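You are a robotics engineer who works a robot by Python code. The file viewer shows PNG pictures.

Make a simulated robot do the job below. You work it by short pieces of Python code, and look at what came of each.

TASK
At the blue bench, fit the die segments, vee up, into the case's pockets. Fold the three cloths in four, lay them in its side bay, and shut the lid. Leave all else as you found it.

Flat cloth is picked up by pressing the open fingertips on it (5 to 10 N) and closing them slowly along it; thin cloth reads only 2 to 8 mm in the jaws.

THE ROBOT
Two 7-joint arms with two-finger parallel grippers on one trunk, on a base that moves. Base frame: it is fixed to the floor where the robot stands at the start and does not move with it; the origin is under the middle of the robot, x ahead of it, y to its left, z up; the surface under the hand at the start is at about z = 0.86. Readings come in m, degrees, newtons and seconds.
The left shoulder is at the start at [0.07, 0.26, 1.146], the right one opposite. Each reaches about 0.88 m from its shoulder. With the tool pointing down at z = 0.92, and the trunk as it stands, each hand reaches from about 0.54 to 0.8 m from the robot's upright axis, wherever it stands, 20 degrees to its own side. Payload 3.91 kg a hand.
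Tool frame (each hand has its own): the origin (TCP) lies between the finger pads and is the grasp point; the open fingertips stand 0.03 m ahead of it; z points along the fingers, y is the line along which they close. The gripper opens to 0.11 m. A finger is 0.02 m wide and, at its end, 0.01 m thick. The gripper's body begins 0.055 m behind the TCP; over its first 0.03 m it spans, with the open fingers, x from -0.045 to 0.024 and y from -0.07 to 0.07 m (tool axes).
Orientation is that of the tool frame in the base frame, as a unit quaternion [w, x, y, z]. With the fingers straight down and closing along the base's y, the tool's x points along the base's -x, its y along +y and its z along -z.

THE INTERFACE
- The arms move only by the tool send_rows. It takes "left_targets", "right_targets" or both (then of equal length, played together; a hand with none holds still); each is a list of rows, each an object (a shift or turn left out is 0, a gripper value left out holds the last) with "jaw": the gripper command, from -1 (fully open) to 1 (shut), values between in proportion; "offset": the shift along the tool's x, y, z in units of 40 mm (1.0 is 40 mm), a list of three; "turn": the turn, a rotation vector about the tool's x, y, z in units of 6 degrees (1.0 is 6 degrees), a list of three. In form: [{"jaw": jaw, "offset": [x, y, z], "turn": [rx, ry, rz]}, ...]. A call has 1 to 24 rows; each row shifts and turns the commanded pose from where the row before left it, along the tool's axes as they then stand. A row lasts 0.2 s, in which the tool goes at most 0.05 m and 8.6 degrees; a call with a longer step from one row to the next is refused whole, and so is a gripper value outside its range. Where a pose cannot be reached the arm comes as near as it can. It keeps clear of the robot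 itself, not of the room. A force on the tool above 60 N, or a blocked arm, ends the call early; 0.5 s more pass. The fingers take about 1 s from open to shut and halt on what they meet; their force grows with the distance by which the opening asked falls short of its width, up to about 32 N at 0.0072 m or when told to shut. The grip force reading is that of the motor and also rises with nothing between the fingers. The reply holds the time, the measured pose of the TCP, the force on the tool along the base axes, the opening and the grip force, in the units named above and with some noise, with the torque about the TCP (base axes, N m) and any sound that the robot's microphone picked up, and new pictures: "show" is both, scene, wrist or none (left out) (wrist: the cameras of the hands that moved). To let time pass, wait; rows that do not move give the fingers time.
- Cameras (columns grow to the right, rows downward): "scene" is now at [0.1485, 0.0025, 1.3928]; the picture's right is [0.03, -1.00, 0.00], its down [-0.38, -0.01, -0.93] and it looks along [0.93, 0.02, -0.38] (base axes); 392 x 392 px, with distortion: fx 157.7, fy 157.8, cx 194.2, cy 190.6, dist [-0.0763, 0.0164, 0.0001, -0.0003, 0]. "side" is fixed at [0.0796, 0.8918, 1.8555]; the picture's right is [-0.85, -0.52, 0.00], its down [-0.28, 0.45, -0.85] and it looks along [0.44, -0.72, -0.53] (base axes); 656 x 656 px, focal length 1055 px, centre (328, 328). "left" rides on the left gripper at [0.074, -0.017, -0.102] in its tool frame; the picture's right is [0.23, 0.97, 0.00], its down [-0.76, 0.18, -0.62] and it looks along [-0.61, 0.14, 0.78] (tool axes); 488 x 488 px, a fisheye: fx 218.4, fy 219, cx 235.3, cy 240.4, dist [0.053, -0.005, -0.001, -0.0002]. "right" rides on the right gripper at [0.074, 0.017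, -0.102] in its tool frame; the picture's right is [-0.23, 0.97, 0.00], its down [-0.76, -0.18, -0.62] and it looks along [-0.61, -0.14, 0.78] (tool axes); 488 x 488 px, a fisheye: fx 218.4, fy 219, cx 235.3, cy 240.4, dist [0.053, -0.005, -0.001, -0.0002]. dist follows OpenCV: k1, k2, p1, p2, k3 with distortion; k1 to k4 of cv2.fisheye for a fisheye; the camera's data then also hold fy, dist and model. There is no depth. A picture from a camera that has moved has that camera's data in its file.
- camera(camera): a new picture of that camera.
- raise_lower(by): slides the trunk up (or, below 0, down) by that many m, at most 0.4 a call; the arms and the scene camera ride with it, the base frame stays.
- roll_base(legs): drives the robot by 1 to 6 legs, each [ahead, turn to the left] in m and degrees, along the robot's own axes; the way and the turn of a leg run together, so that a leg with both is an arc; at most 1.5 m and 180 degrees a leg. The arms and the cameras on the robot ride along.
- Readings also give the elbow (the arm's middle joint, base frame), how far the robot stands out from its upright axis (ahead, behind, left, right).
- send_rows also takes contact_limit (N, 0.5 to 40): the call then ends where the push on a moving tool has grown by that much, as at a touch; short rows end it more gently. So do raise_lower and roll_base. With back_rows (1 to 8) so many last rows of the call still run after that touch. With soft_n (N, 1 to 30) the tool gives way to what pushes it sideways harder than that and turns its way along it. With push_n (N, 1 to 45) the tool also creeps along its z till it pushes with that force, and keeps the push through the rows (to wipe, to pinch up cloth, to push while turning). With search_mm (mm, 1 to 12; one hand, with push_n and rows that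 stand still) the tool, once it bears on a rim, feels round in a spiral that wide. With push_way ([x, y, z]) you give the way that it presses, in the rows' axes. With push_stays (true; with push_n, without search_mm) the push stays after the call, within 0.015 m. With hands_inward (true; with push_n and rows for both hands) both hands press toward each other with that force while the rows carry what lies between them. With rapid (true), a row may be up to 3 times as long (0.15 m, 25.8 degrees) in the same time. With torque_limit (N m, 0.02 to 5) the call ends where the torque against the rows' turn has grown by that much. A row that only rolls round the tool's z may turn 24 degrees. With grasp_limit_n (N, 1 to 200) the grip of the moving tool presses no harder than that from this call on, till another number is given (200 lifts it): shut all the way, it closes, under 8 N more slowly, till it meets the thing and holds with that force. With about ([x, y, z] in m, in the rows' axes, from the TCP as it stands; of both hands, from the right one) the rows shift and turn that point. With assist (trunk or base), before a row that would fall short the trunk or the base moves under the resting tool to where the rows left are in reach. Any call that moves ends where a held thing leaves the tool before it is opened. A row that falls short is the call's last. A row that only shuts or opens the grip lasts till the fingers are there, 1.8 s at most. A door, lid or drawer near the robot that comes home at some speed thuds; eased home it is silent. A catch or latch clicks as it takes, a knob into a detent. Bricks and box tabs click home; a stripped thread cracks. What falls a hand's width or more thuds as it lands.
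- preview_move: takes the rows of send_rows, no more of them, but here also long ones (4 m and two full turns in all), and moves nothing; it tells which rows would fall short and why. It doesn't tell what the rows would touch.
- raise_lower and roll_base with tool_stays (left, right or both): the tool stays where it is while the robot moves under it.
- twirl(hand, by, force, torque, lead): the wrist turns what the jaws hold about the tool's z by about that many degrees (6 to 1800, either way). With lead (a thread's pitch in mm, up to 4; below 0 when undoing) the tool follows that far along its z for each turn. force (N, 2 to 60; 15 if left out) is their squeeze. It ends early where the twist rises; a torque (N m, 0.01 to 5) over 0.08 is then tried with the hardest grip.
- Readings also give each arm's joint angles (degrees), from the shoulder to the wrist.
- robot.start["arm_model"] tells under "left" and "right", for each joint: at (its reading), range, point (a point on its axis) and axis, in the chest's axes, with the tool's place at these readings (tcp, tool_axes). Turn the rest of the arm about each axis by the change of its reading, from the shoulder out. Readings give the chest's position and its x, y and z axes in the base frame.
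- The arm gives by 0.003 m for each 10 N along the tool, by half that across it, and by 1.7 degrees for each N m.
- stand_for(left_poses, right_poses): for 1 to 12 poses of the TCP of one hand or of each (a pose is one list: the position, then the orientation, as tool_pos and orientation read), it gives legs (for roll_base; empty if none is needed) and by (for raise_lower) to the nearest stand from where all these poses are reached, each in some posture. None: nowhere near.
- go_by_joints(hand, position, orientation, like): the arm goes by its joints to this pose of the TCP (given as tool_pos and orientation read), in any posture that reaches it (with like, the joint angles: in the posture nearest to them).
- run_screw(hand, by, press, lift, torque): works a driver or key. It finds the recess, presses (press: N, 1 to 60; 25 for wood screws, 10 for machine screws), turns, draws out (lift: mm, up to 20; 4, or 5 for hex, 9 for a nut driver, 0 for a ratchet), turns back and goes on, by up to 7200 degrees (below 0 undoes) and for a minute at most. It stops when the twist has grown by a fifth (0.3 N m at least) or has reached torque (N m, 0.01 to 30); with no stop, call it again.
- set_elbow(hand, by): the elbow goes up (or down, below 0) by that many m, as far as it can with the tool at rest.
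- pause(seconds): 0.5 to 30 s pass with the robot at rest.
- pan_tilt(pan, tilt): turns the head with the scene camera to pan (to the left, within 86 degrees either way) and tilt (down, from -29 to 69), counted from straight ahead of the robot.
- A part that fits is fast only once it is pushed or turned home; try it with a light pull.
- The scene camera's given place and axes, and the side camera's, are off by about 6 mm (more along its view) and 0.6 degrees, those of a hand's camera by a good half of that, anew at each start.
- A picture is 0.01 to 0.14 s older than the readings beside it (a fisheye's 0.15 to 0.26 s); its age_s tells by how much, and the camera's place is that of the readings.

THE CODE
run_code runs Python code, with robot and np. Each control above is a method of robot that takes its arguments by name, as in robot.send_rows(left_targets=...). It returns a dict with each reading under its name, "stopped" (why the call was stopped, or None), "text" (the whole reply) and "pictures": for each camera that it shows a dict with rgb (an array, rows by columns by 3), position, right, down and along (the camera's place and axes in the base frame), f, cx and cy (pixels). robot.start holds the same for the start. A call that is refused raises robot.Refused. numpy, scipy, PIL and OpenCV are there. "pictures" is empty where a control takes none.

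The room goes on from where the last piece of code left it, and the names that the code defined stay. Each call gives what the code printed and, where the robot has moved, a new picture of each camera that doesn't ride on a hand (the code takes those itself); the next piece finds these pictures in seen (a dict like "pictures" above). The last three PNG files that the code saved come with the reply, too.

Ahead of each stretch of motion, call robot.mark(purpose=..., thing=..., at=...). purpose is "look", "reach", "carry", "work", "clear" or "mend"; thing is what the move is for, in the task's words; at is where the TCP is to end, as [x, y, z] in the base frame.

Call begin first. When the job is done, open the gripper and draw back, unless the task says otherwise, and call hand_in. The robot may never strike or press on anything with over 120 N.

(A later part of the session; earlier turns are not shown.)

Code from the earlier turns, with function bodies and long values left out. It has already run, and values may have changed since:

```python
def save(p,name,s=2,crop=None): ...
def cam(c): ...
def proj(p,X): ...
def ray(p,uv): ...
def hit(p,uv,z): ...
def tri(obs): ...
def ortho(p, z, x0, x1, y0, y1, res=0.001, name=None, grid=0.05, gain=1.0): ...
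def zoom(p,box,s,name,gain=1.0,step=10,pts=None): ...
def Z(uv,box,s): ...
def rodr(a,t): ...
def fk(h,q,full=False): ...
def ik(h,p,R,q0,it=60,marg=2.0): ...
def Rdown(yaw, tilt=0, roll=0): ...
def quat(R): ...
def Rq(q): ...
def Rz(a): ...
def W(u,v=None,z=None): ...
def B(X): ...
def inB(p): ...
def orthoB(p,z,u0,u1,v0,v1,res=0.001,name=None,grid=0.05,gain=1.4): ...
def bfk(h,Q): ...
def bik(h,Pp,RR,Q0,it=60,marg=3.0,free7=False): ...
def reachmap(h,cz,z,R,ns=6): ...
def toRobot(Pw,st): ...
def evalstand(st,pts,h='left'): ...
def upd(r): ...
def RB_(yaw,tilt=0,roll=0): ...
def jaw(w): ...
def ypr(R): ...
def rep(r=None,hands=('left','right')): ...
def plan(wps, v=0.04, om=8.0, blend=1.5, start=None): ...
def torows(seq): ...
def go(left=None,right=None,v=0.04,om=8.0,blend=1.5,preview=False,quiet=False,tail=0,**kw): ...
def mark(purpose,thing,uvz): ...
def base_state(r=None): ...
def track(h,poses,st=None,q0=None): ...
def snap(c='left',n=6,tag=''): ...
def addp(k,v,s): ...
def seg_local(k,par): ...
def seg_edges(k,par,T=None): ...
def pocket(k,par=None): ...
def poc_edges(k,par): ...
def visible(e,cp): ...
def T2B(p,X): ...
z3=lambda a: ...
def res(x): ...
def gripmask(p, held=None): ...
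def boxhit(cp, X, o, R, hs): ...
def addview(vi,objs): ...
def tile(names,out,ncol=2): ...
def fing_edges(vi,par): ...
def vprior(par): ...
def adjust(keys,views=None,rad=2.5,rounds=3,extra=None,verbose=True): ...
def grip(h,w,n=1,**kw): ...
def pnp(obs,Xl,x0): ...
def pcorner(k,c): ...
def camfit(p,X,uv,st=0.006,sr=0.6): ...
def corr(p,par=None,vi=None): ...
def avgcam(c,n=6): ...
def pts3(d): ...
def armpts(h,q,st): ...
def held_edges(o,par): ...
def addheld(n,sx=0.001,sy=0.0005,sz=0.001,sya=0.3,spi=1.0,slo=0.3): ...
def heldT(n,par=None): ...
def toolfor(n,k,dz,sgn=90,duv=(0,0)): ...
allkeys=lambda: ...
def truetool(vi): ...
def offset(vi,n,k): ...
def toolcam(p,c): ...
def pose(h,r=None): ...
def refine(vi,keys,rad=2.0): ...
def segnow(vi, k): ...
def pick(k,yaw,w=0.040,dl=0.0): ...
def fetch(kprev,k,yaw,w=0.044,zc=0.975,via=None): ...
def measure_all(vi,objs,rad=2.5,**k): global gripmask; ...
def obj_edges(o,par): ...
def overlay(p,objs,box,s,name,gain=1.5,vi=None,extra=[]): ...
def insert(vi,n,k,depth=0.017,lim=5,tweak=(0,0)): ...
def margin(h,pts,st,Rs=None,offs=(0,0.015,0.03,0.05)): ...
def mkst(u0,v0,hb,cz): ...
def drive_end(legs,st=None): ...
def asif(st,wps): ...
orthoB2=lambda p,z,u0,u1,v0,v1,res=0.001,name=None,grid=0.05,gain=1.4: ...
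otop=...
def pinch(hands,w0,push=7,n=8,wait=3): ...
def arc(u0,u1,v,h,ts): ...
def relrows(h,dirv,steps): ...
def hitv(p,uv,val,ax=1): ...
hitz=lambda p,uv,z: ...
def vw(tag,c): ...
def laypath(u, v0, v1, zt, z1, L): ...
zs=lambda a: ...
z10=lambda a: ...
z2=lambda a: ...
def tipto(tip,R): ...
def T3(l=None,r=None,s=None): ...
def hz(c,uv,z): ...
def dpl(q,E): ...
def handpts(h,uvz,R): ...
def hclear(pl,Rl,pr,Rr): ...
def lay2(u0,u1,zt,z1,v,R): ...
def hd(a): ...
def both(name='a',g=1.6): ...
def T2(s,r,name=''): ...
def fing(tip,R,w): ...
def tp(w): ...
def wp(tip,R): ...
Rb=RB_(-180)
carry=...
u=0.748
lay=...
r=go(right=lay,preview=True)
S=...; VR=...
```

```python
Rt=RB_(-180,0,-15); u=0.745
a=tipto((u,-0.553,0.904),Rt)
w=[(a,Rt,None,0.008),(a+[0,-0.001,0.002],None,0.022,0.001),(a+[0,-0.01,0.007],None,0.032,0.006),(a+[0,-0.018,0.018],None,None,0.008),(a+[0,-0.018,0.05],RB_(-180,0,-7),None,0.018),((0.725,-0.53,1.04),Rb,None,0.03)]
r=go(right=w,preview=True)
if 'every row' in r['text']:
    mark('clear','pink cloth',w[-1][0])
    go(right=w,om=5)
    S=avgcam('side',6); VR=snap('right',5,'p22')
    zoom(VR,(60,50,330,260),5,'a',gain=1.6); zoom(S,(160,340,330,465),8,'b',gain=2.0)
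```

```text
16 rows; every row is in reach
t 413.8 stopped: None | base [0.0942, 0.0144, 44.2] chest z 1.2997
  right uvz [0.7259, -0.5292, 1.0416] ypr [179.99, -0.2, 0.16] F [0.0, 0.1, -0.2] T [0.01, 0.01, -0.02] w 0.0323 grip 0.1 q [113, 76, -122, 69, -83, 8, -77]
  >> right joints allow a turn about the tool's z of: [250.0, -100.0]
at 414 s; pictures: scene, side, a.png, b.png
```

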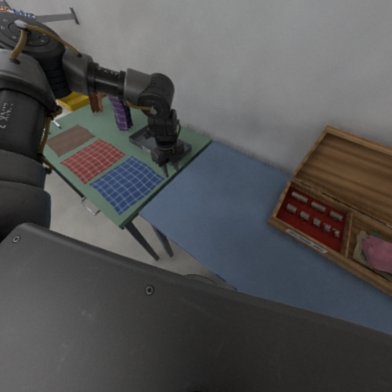

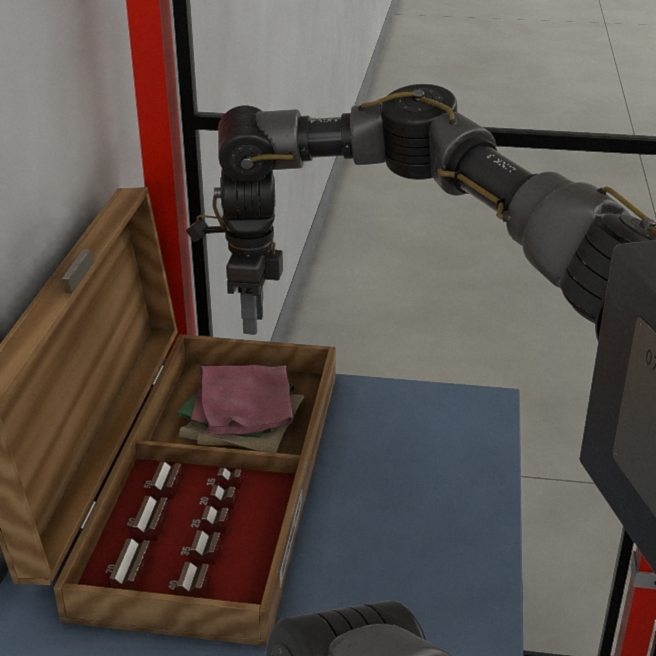

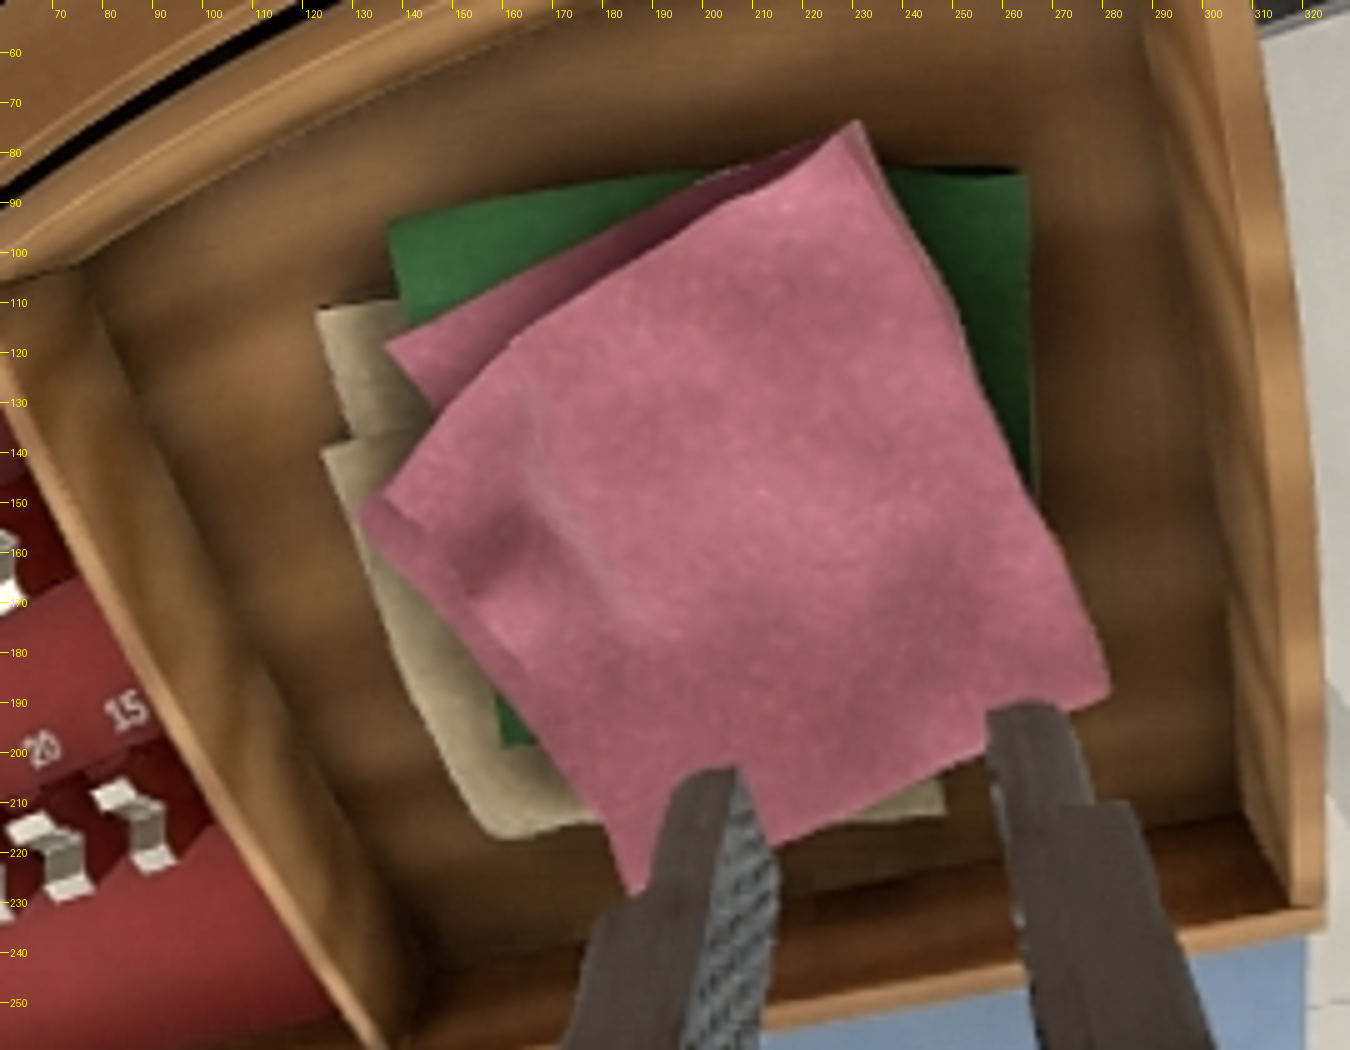

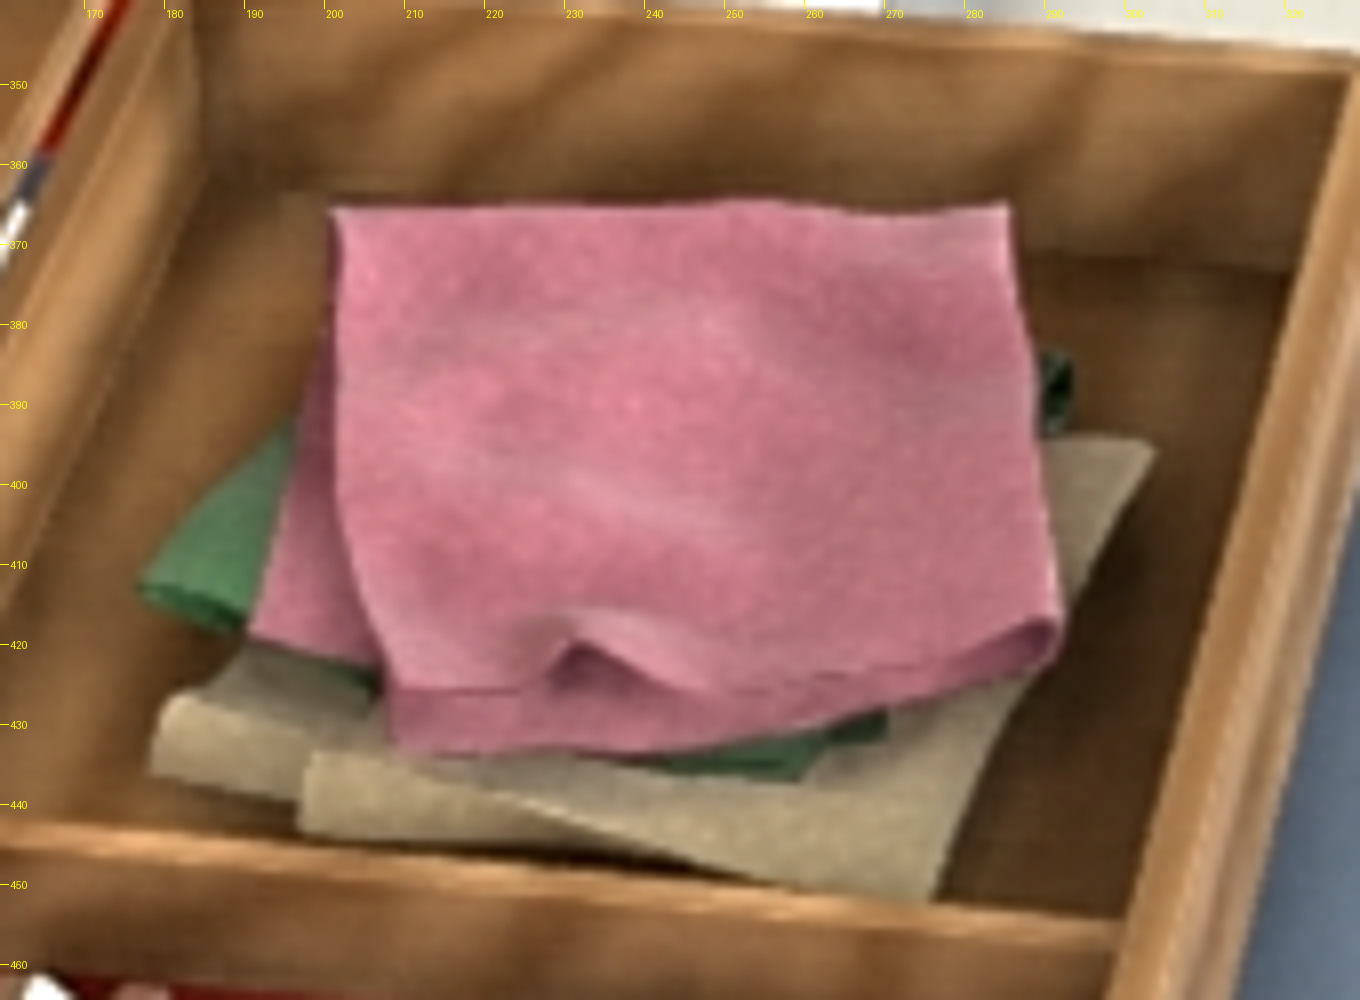

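```python
cs=corr(S); cr=corr(VR); PP={}
for nm,s,r_ in [('low corner',(250,635),(386,345)),('top inner corner',(392,755),(358,515)),('top outer corner',(385,688),(385,495)),('spine far',(333,208),(858,122)),('spine near',(1008,205),(1110,690)),('near end',(1060,625),(635,895))]:
    X,e=tri([(cs,Z(s,(160,340),8)),(cr,Z(r_,(60,50),5))]); PP[nm]=X; print(nm,X.round(3),e)
print(np.linalg.norm((PP['low corner']-PP['top inner corner'])[:2]))
otop(VR,0.9,(0.74,-0.49),0.135,'a',res=0.0003,gain=1.6)
```

```text
low corner [ 0.803 -0.438  0.897] [array([ 1.7, -0. ]), array([-1.3, -1.8])]
top inner corner [ 0.769 -0.413  0.893] [array([ 2.3, -0.2]), array([-1.6, -2.1])]
top outer corner [ 0.773 -0.425  0.899] [array([ 2.6, -0.2]), array([-1.9, -2.5])]
spine far [ 0.815 -0.549  0.919] [array([ 1.1, -0.1]), array([-0.8, -1.5])]
spine near [ 0.686 -0.576  0.915] [array([ 0.4, -0.3]), array([-0.4, -0.4])]
near end [ 0.653 -0.449  0.909] [array([ 0. , -0.1]), array([0., 0.])]
0.04263740388399101
at 414 s; pictures: a.png
```

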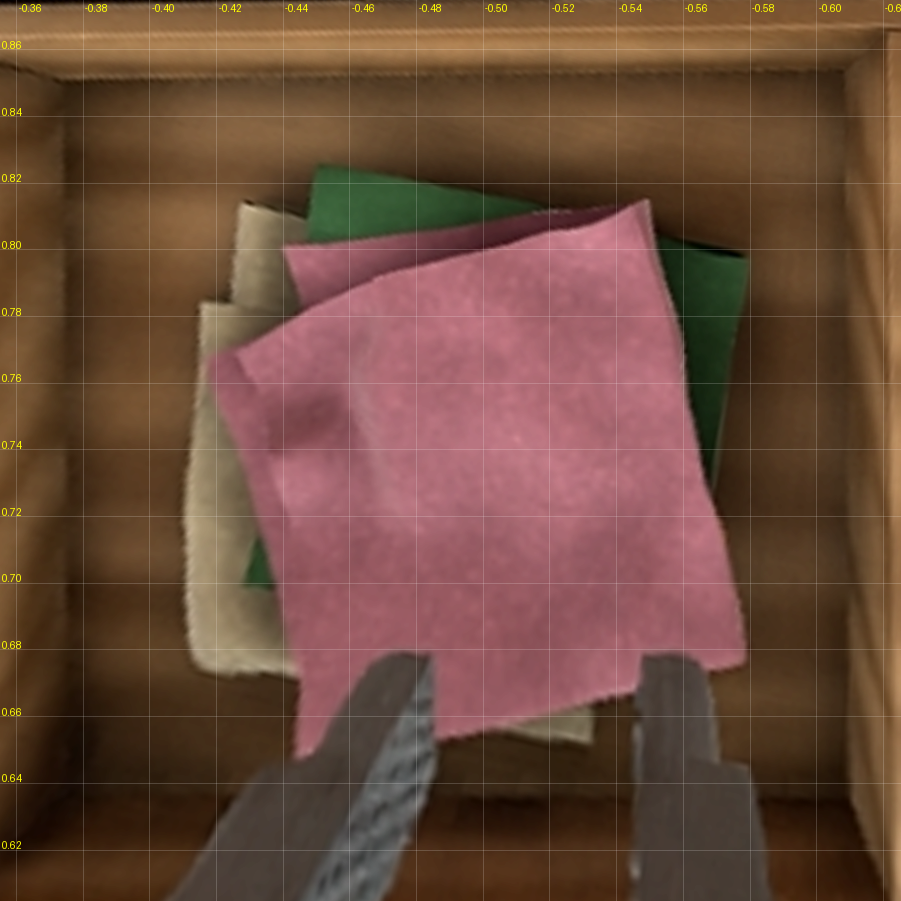

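```python
w=[((0.752,-0.44,0.975),Rb,0.002,0.03),((0.755,-0.43,0.935),None,None,0.015),((0.755,-0.43,0.917),None,None,0.007),((0.771,-0.432,0.917),None,None,0.005)]
r=go(right=w,preview=True)
if 'every row' in r['text']:
    mark('mend','pink cloth',(0.783,-0.434,0.917))
    go(right=w,tail=1)
    S=avgcam('side',6); VR=snap('right',5,'p23')
    zoom(VR,(120,70,440,290),4,'a',gain=1.6); zoom(S,(160,340,330,465),8,'b',gain=2.0)
```

```text
14 rows; every row is in reach
t 416.9 stopped: None | base [0.0942, 0.0144, 44.2] chest z 1.2997
  right uvz [0.771, -0.4304, 0.9176] ypr [179.87, 0.18, -0.27] F [0.1, 0.2, -0.2] T [0.0, 0.01, 0.0] w 0.0 grip 22.5 q [89, 62, -119, 65, -62, 12, -62]
  >> right joints allow a turn about the tool's z of: [250.0, -120.0]
at 417 s; pictures: scene, side, a.png, b.png
```

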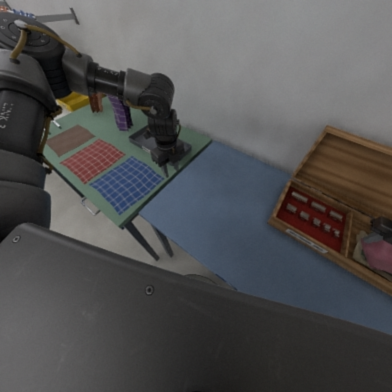

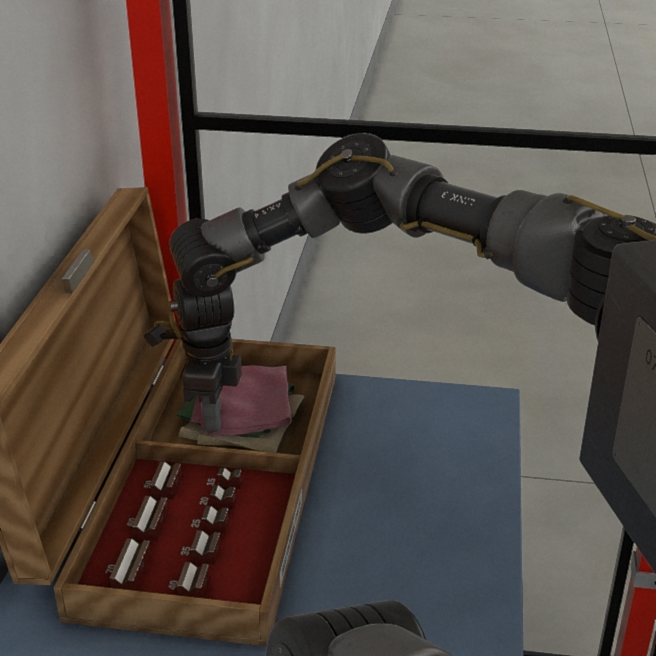

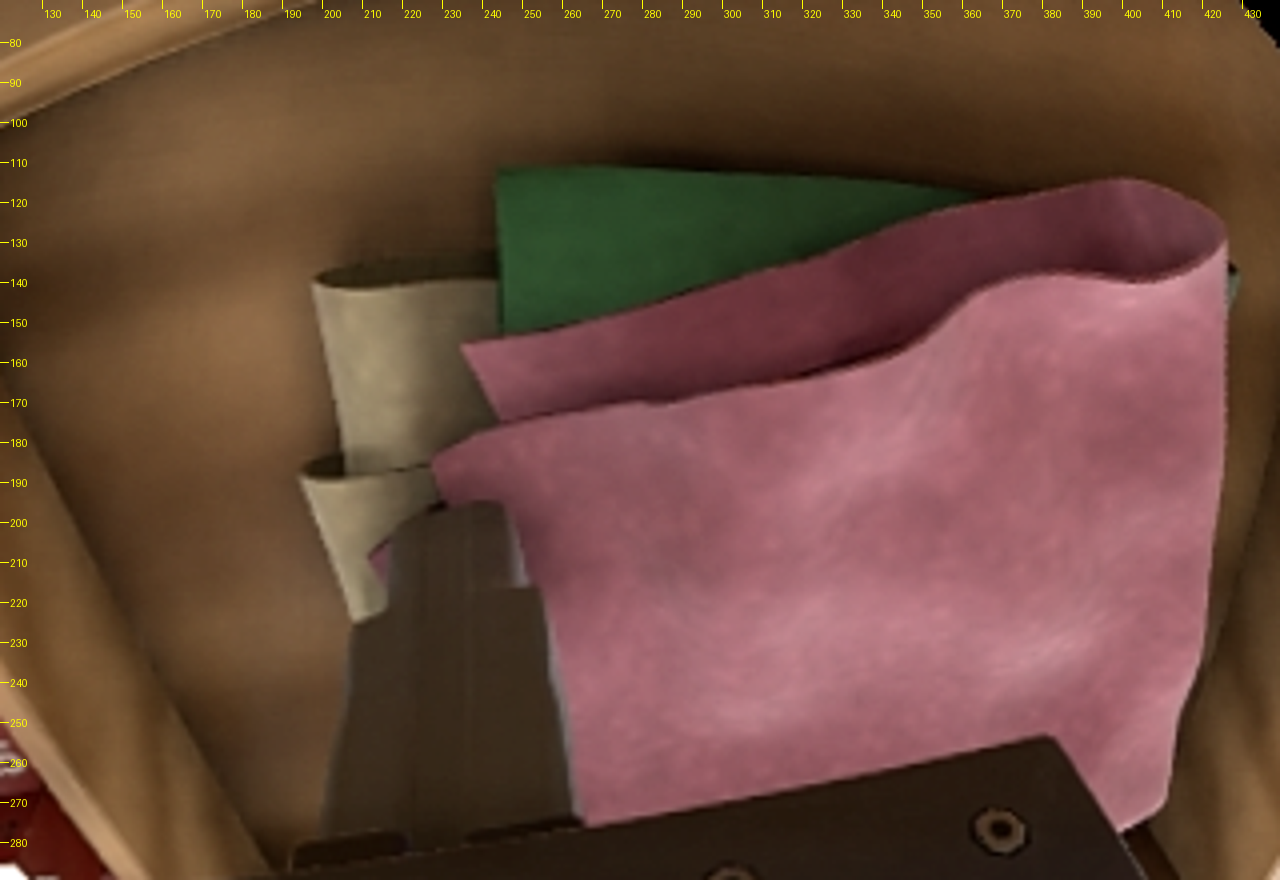

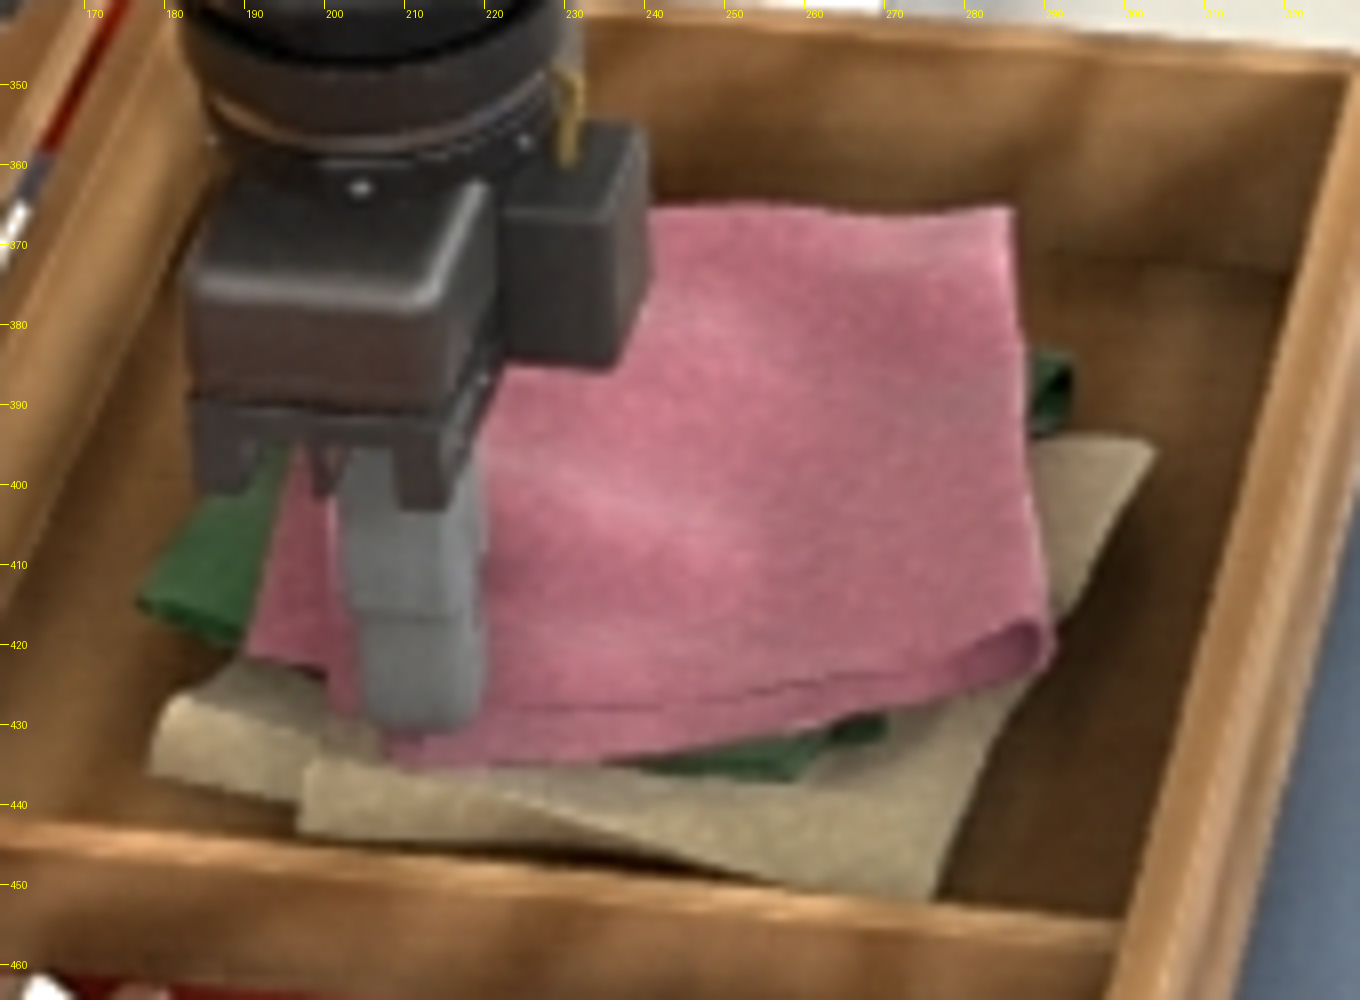

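```python
import inspect
rep()
pr=avgcam('right',3); ps=avgcam('scene',3); pd_=avgcam('side',3)
from PIL import Image
Image.fromarray(pr['rgb'].astype(np.uint8)).resize((976,976),Image.LANCZOS).save('r.png')
Image.fromarray(ps['rgb'].astype(np.uint8)).resize((980,980),Image.LANCZOS).save('s.png')
Image.fromarray(pd_['rgb'].astype(np.uint8)).resize((1100,1100),Image.LANCZOS).save('d.png')
```

```text
t 416.9 stopped: None | base [0.0942, 0.0144, 44.2] chest z 1.2997
  left uvz [0.48, 0.3587, 1.0612] ypr [-100.16, -0.23, 0.11] F [0.3, -0.2, -0.1] T [0.04, 0.05, 0.0] w 0.0403 grip 0.0 q [111, 28, -119, 110, -66, 11, 48]
  right uvz [0.771, -0.4304, 0.9176] ypr [179.87, 0.18, -0.27] F [0.1, 0.2, -0.2] T [0.0, 0.01, 0.0] w 0.0 grip 22.5 q [89, 62, -119, 65, -62, 12, -62]
  >> right joints allow a turn about the tool's z of: [250.0, -120.0]
at 417 s; pictures: r.png, s.png, d.png
```

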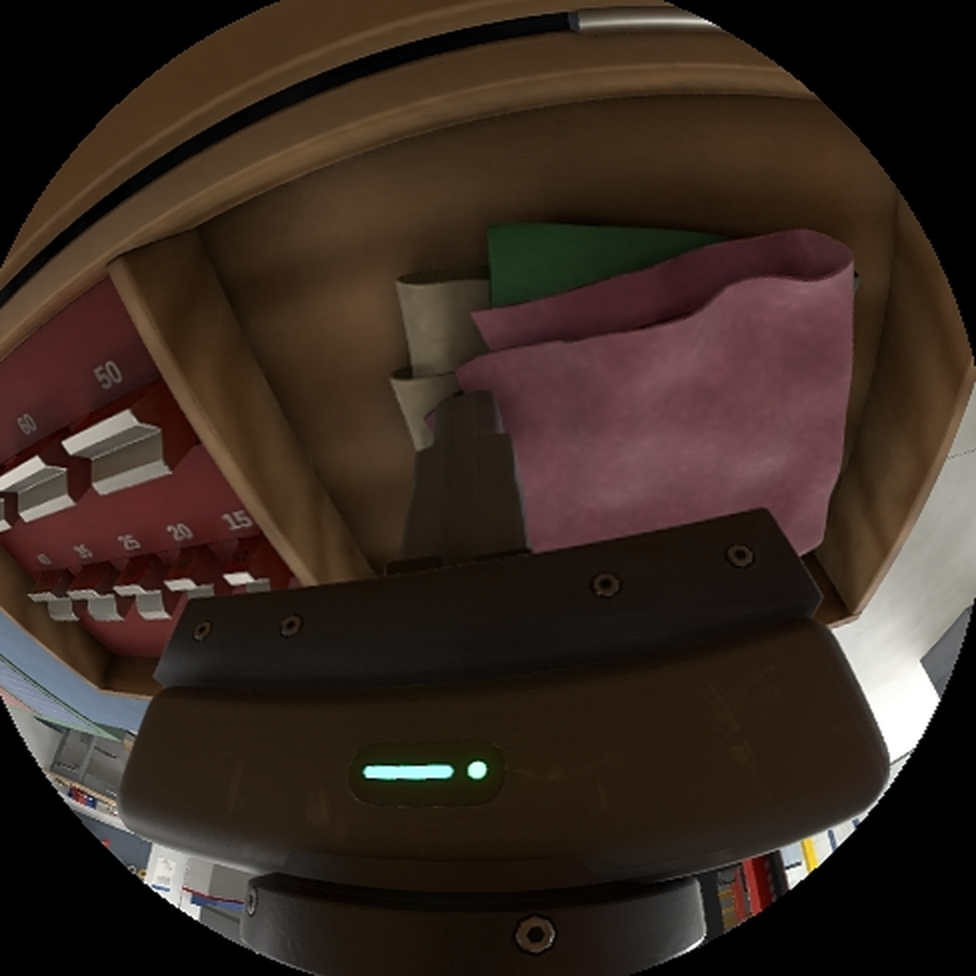

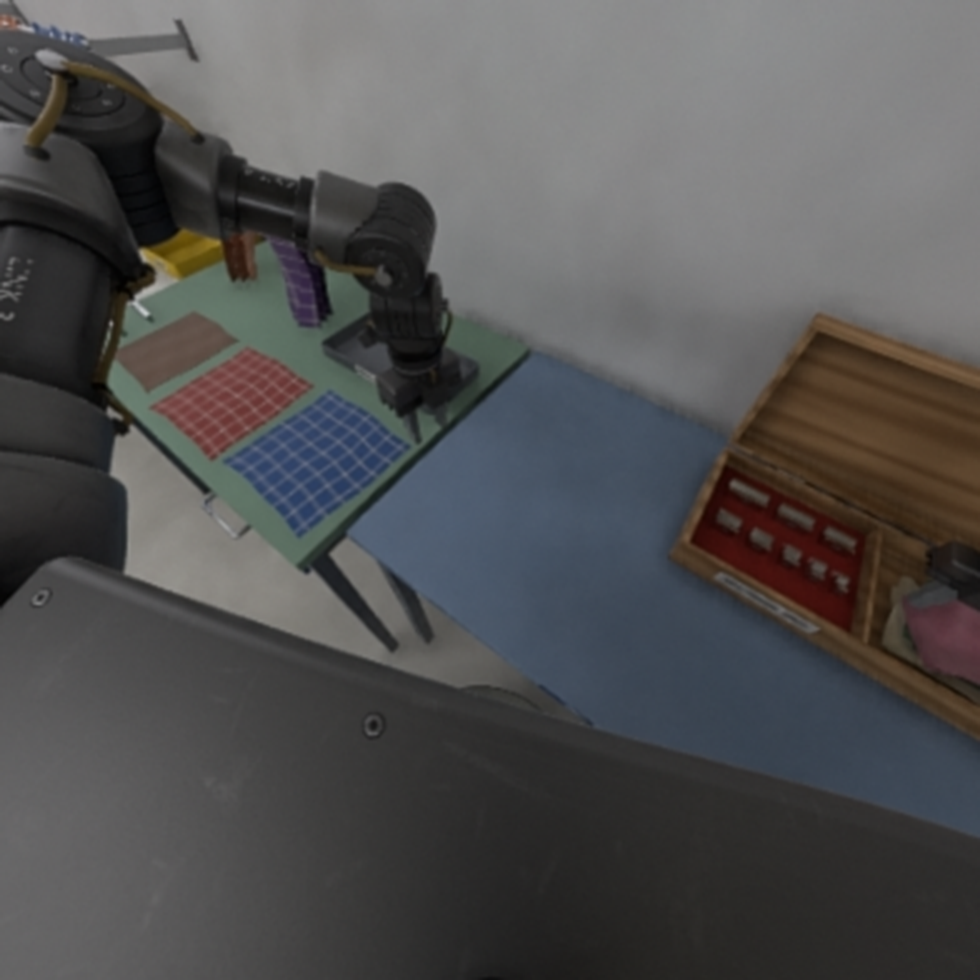

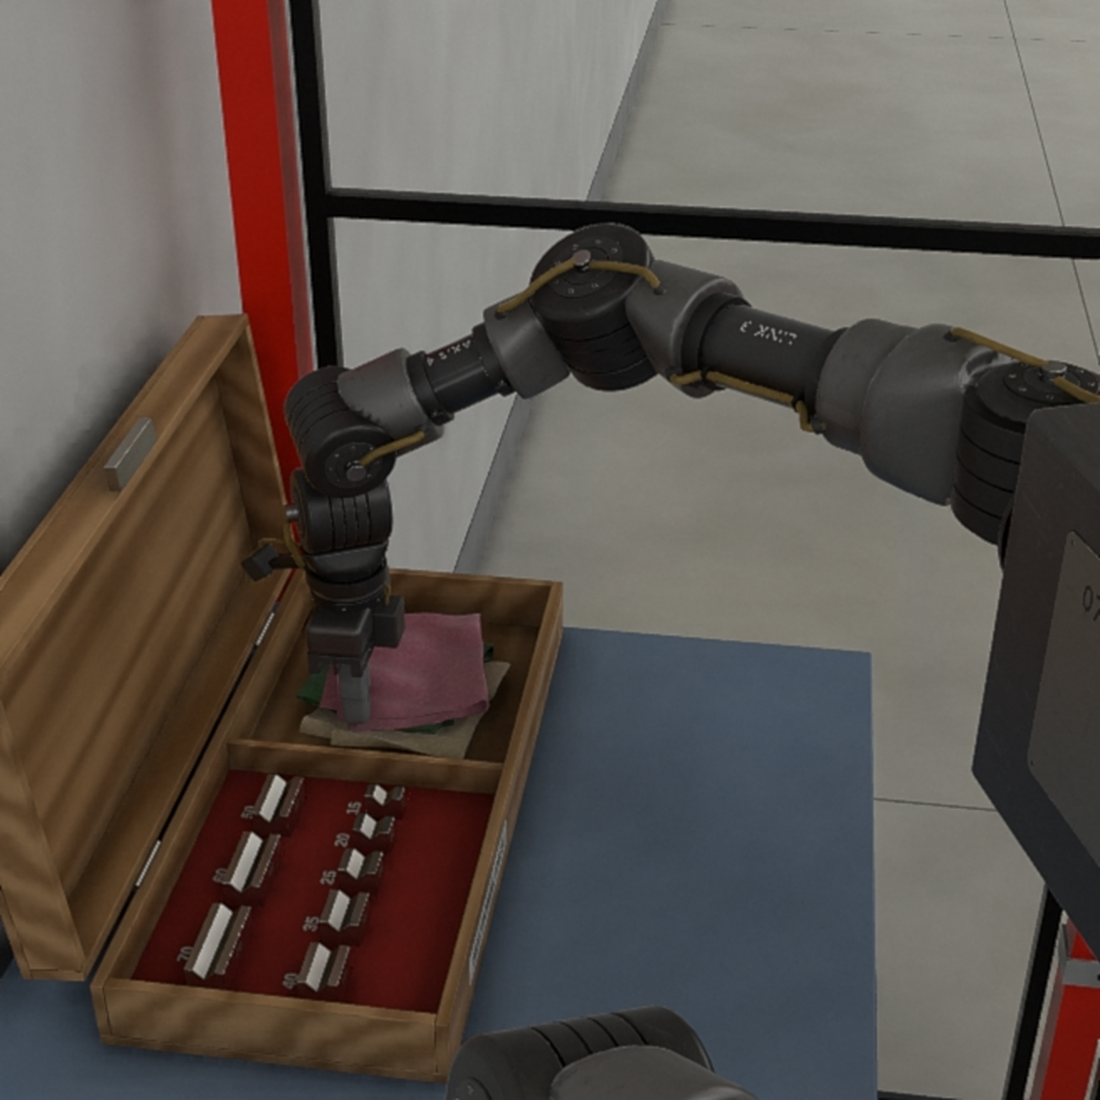

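```python
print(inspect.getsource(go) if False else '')
pr=avgcam('right',6)
zoom(pr,(180,120,300,240),8,'r.png',gain=2.2,step=10)
otop(pr,0.893,(0.76,-0.47),0.11,'o.png',res=0.00022,gain=2.0)
pd_=avgcam('side',6)
zoom(pd_,(165,350,320,470),7,'d.png',gain=1.8,step=10)
```

```text
at 417 s; pictures: r.png.png, o.png.png, d.png.png
```

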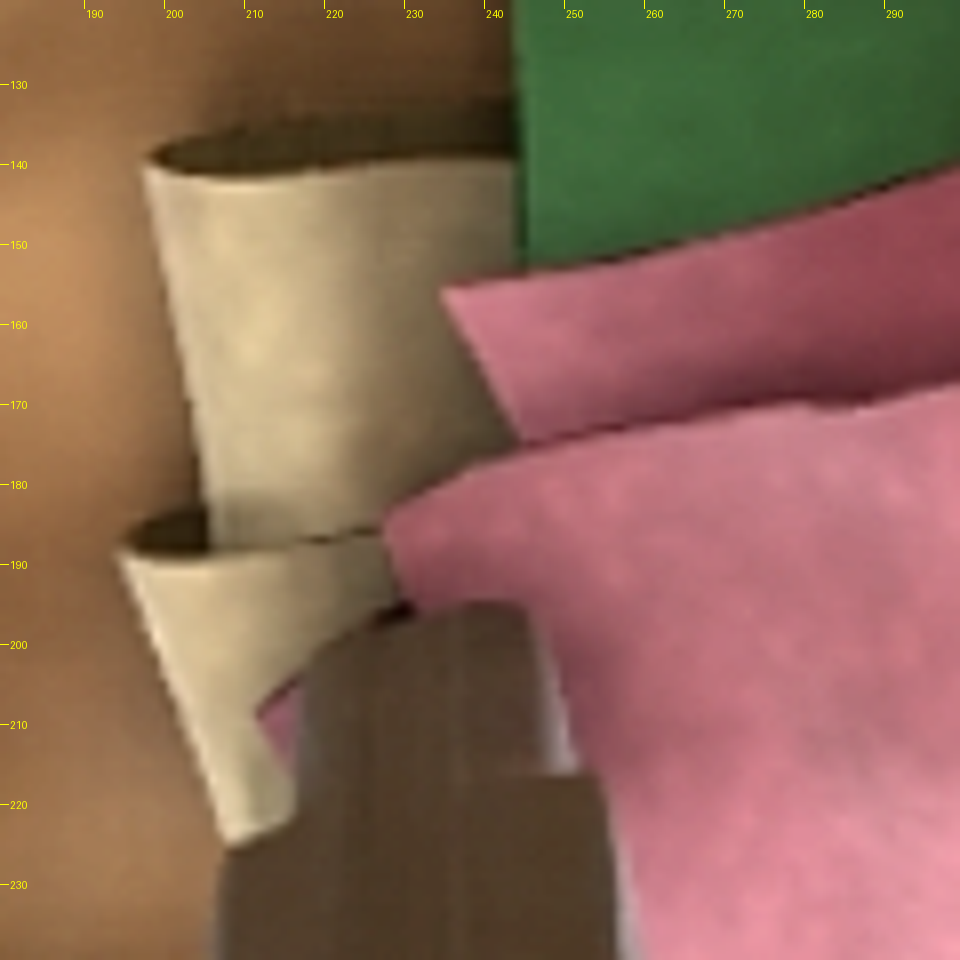

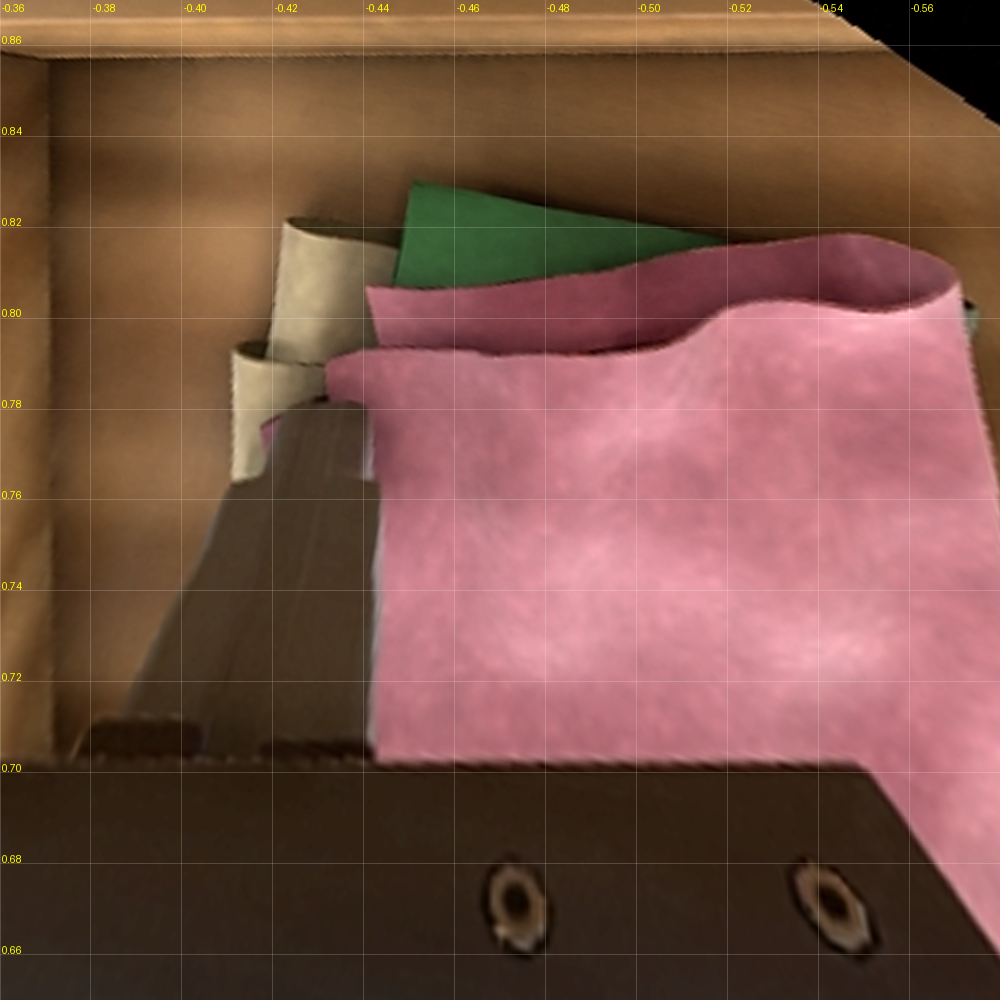

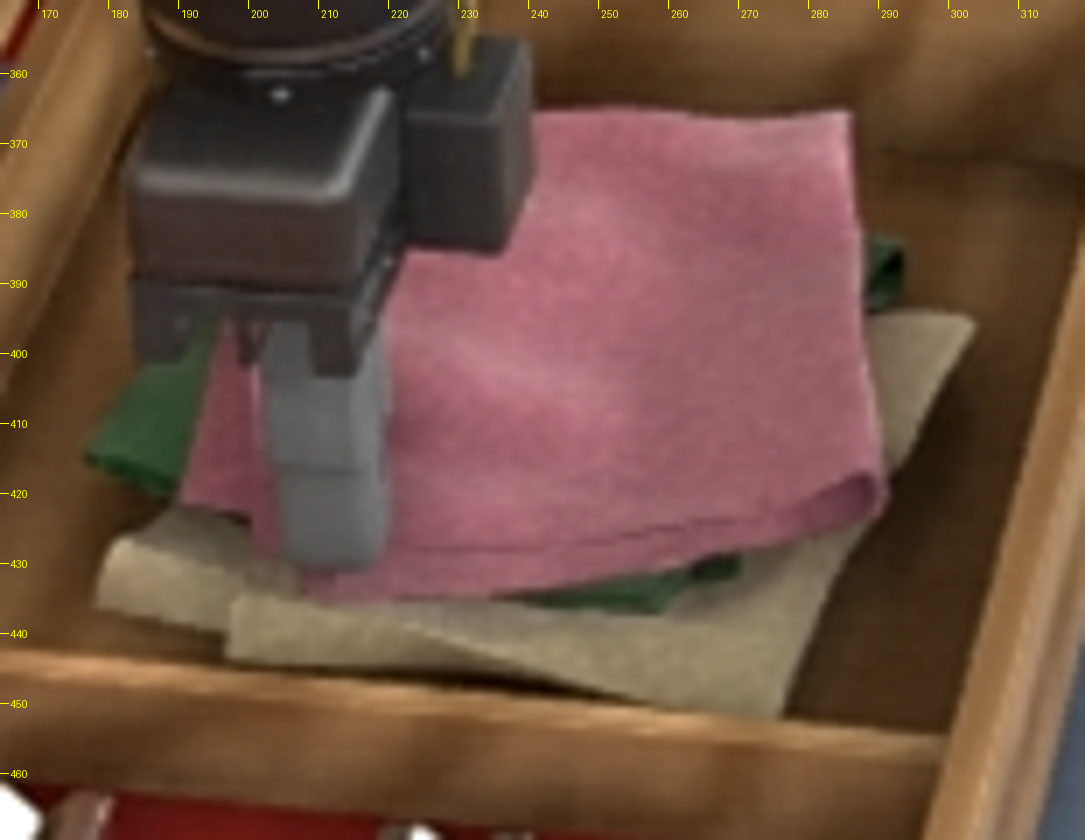

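```python
mark('mend','pink cloth',(0.783,-0.433,0.913))
r=go(right=[((0.771,-0.429,0.9135),RB_(-180),None,0.004),((0.783,-0.433,0.9130),RB_(-180),None,0.004)],blend=0.3)
pr=avgcam('right',4)
otop(pr,0.893,(0.76,-0.47),0.11,'o',res=0.00022,gain=2.0)
pd_=avgcam('side',4)
zoom(pd_,(165,350,320,470),7,'d',gain=1.8,step=10)
```

```text
t 418.4 stopped: None | base [0.0942, 0.0144, 44.2] chest z 1.2997
  right uvz [0.7837, -0.4311, 0.9141] ypr [179.87, 0.29, -0.29] F [0.0, -0.4, 0.3] T [0.06, 0.05, -0.01] w 0.0 grip 22.1 q [88, 59, -120, 60, -62, 15, -64]
  >> right joints allow a turn about the tool's z of: [250.0, -120.0]
at 418 s; pictures: scene, side, o.png, d.png
```

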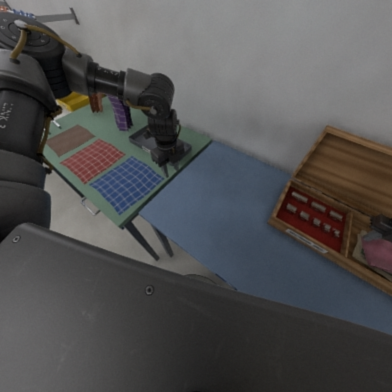

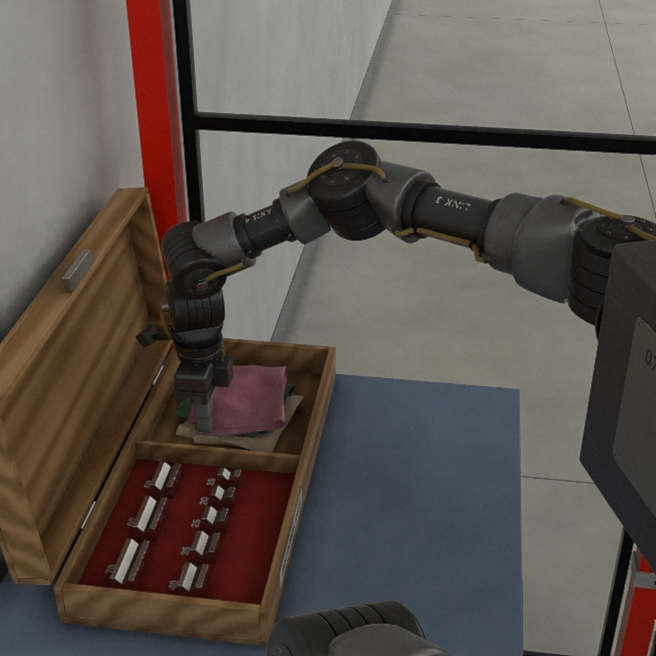

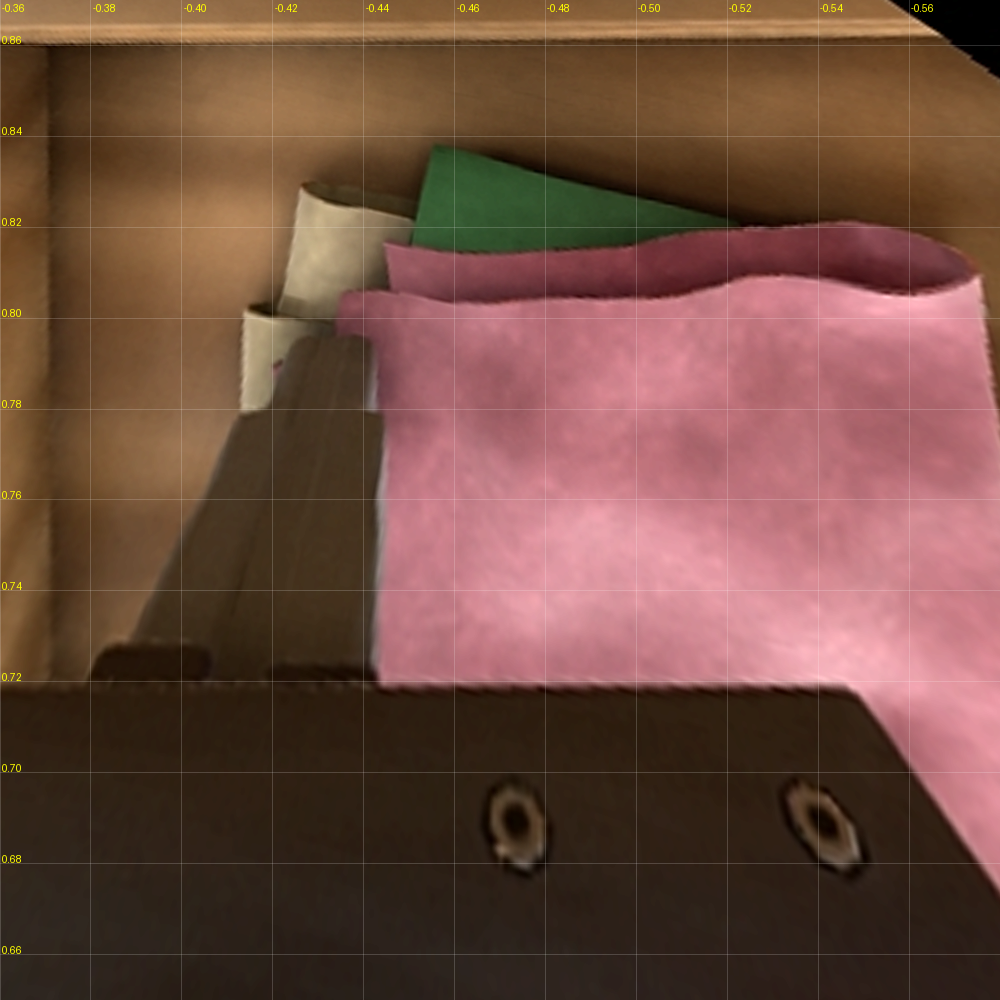

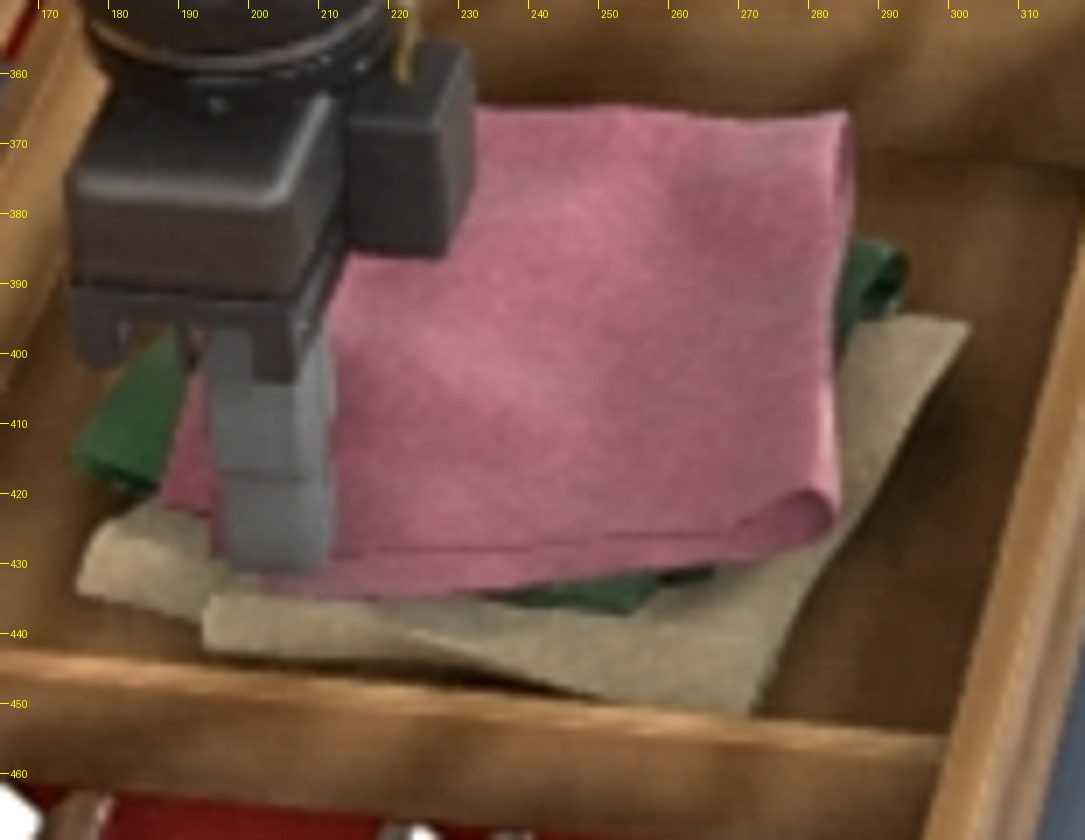

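```python
pd_=avgcam('side',10)
zoom(pd_,(45,235,115,305),14,'d',gain=1.8,step=5)
zoom(pd_,(0,500,120,640),8,'e',gain=1.8,step=10)
zoom(pd_,(100,175,220,385),5,'f',gain=1.8,step=10)
```

```text
at 418 s; pictures: d.png, e.png, f.png
```

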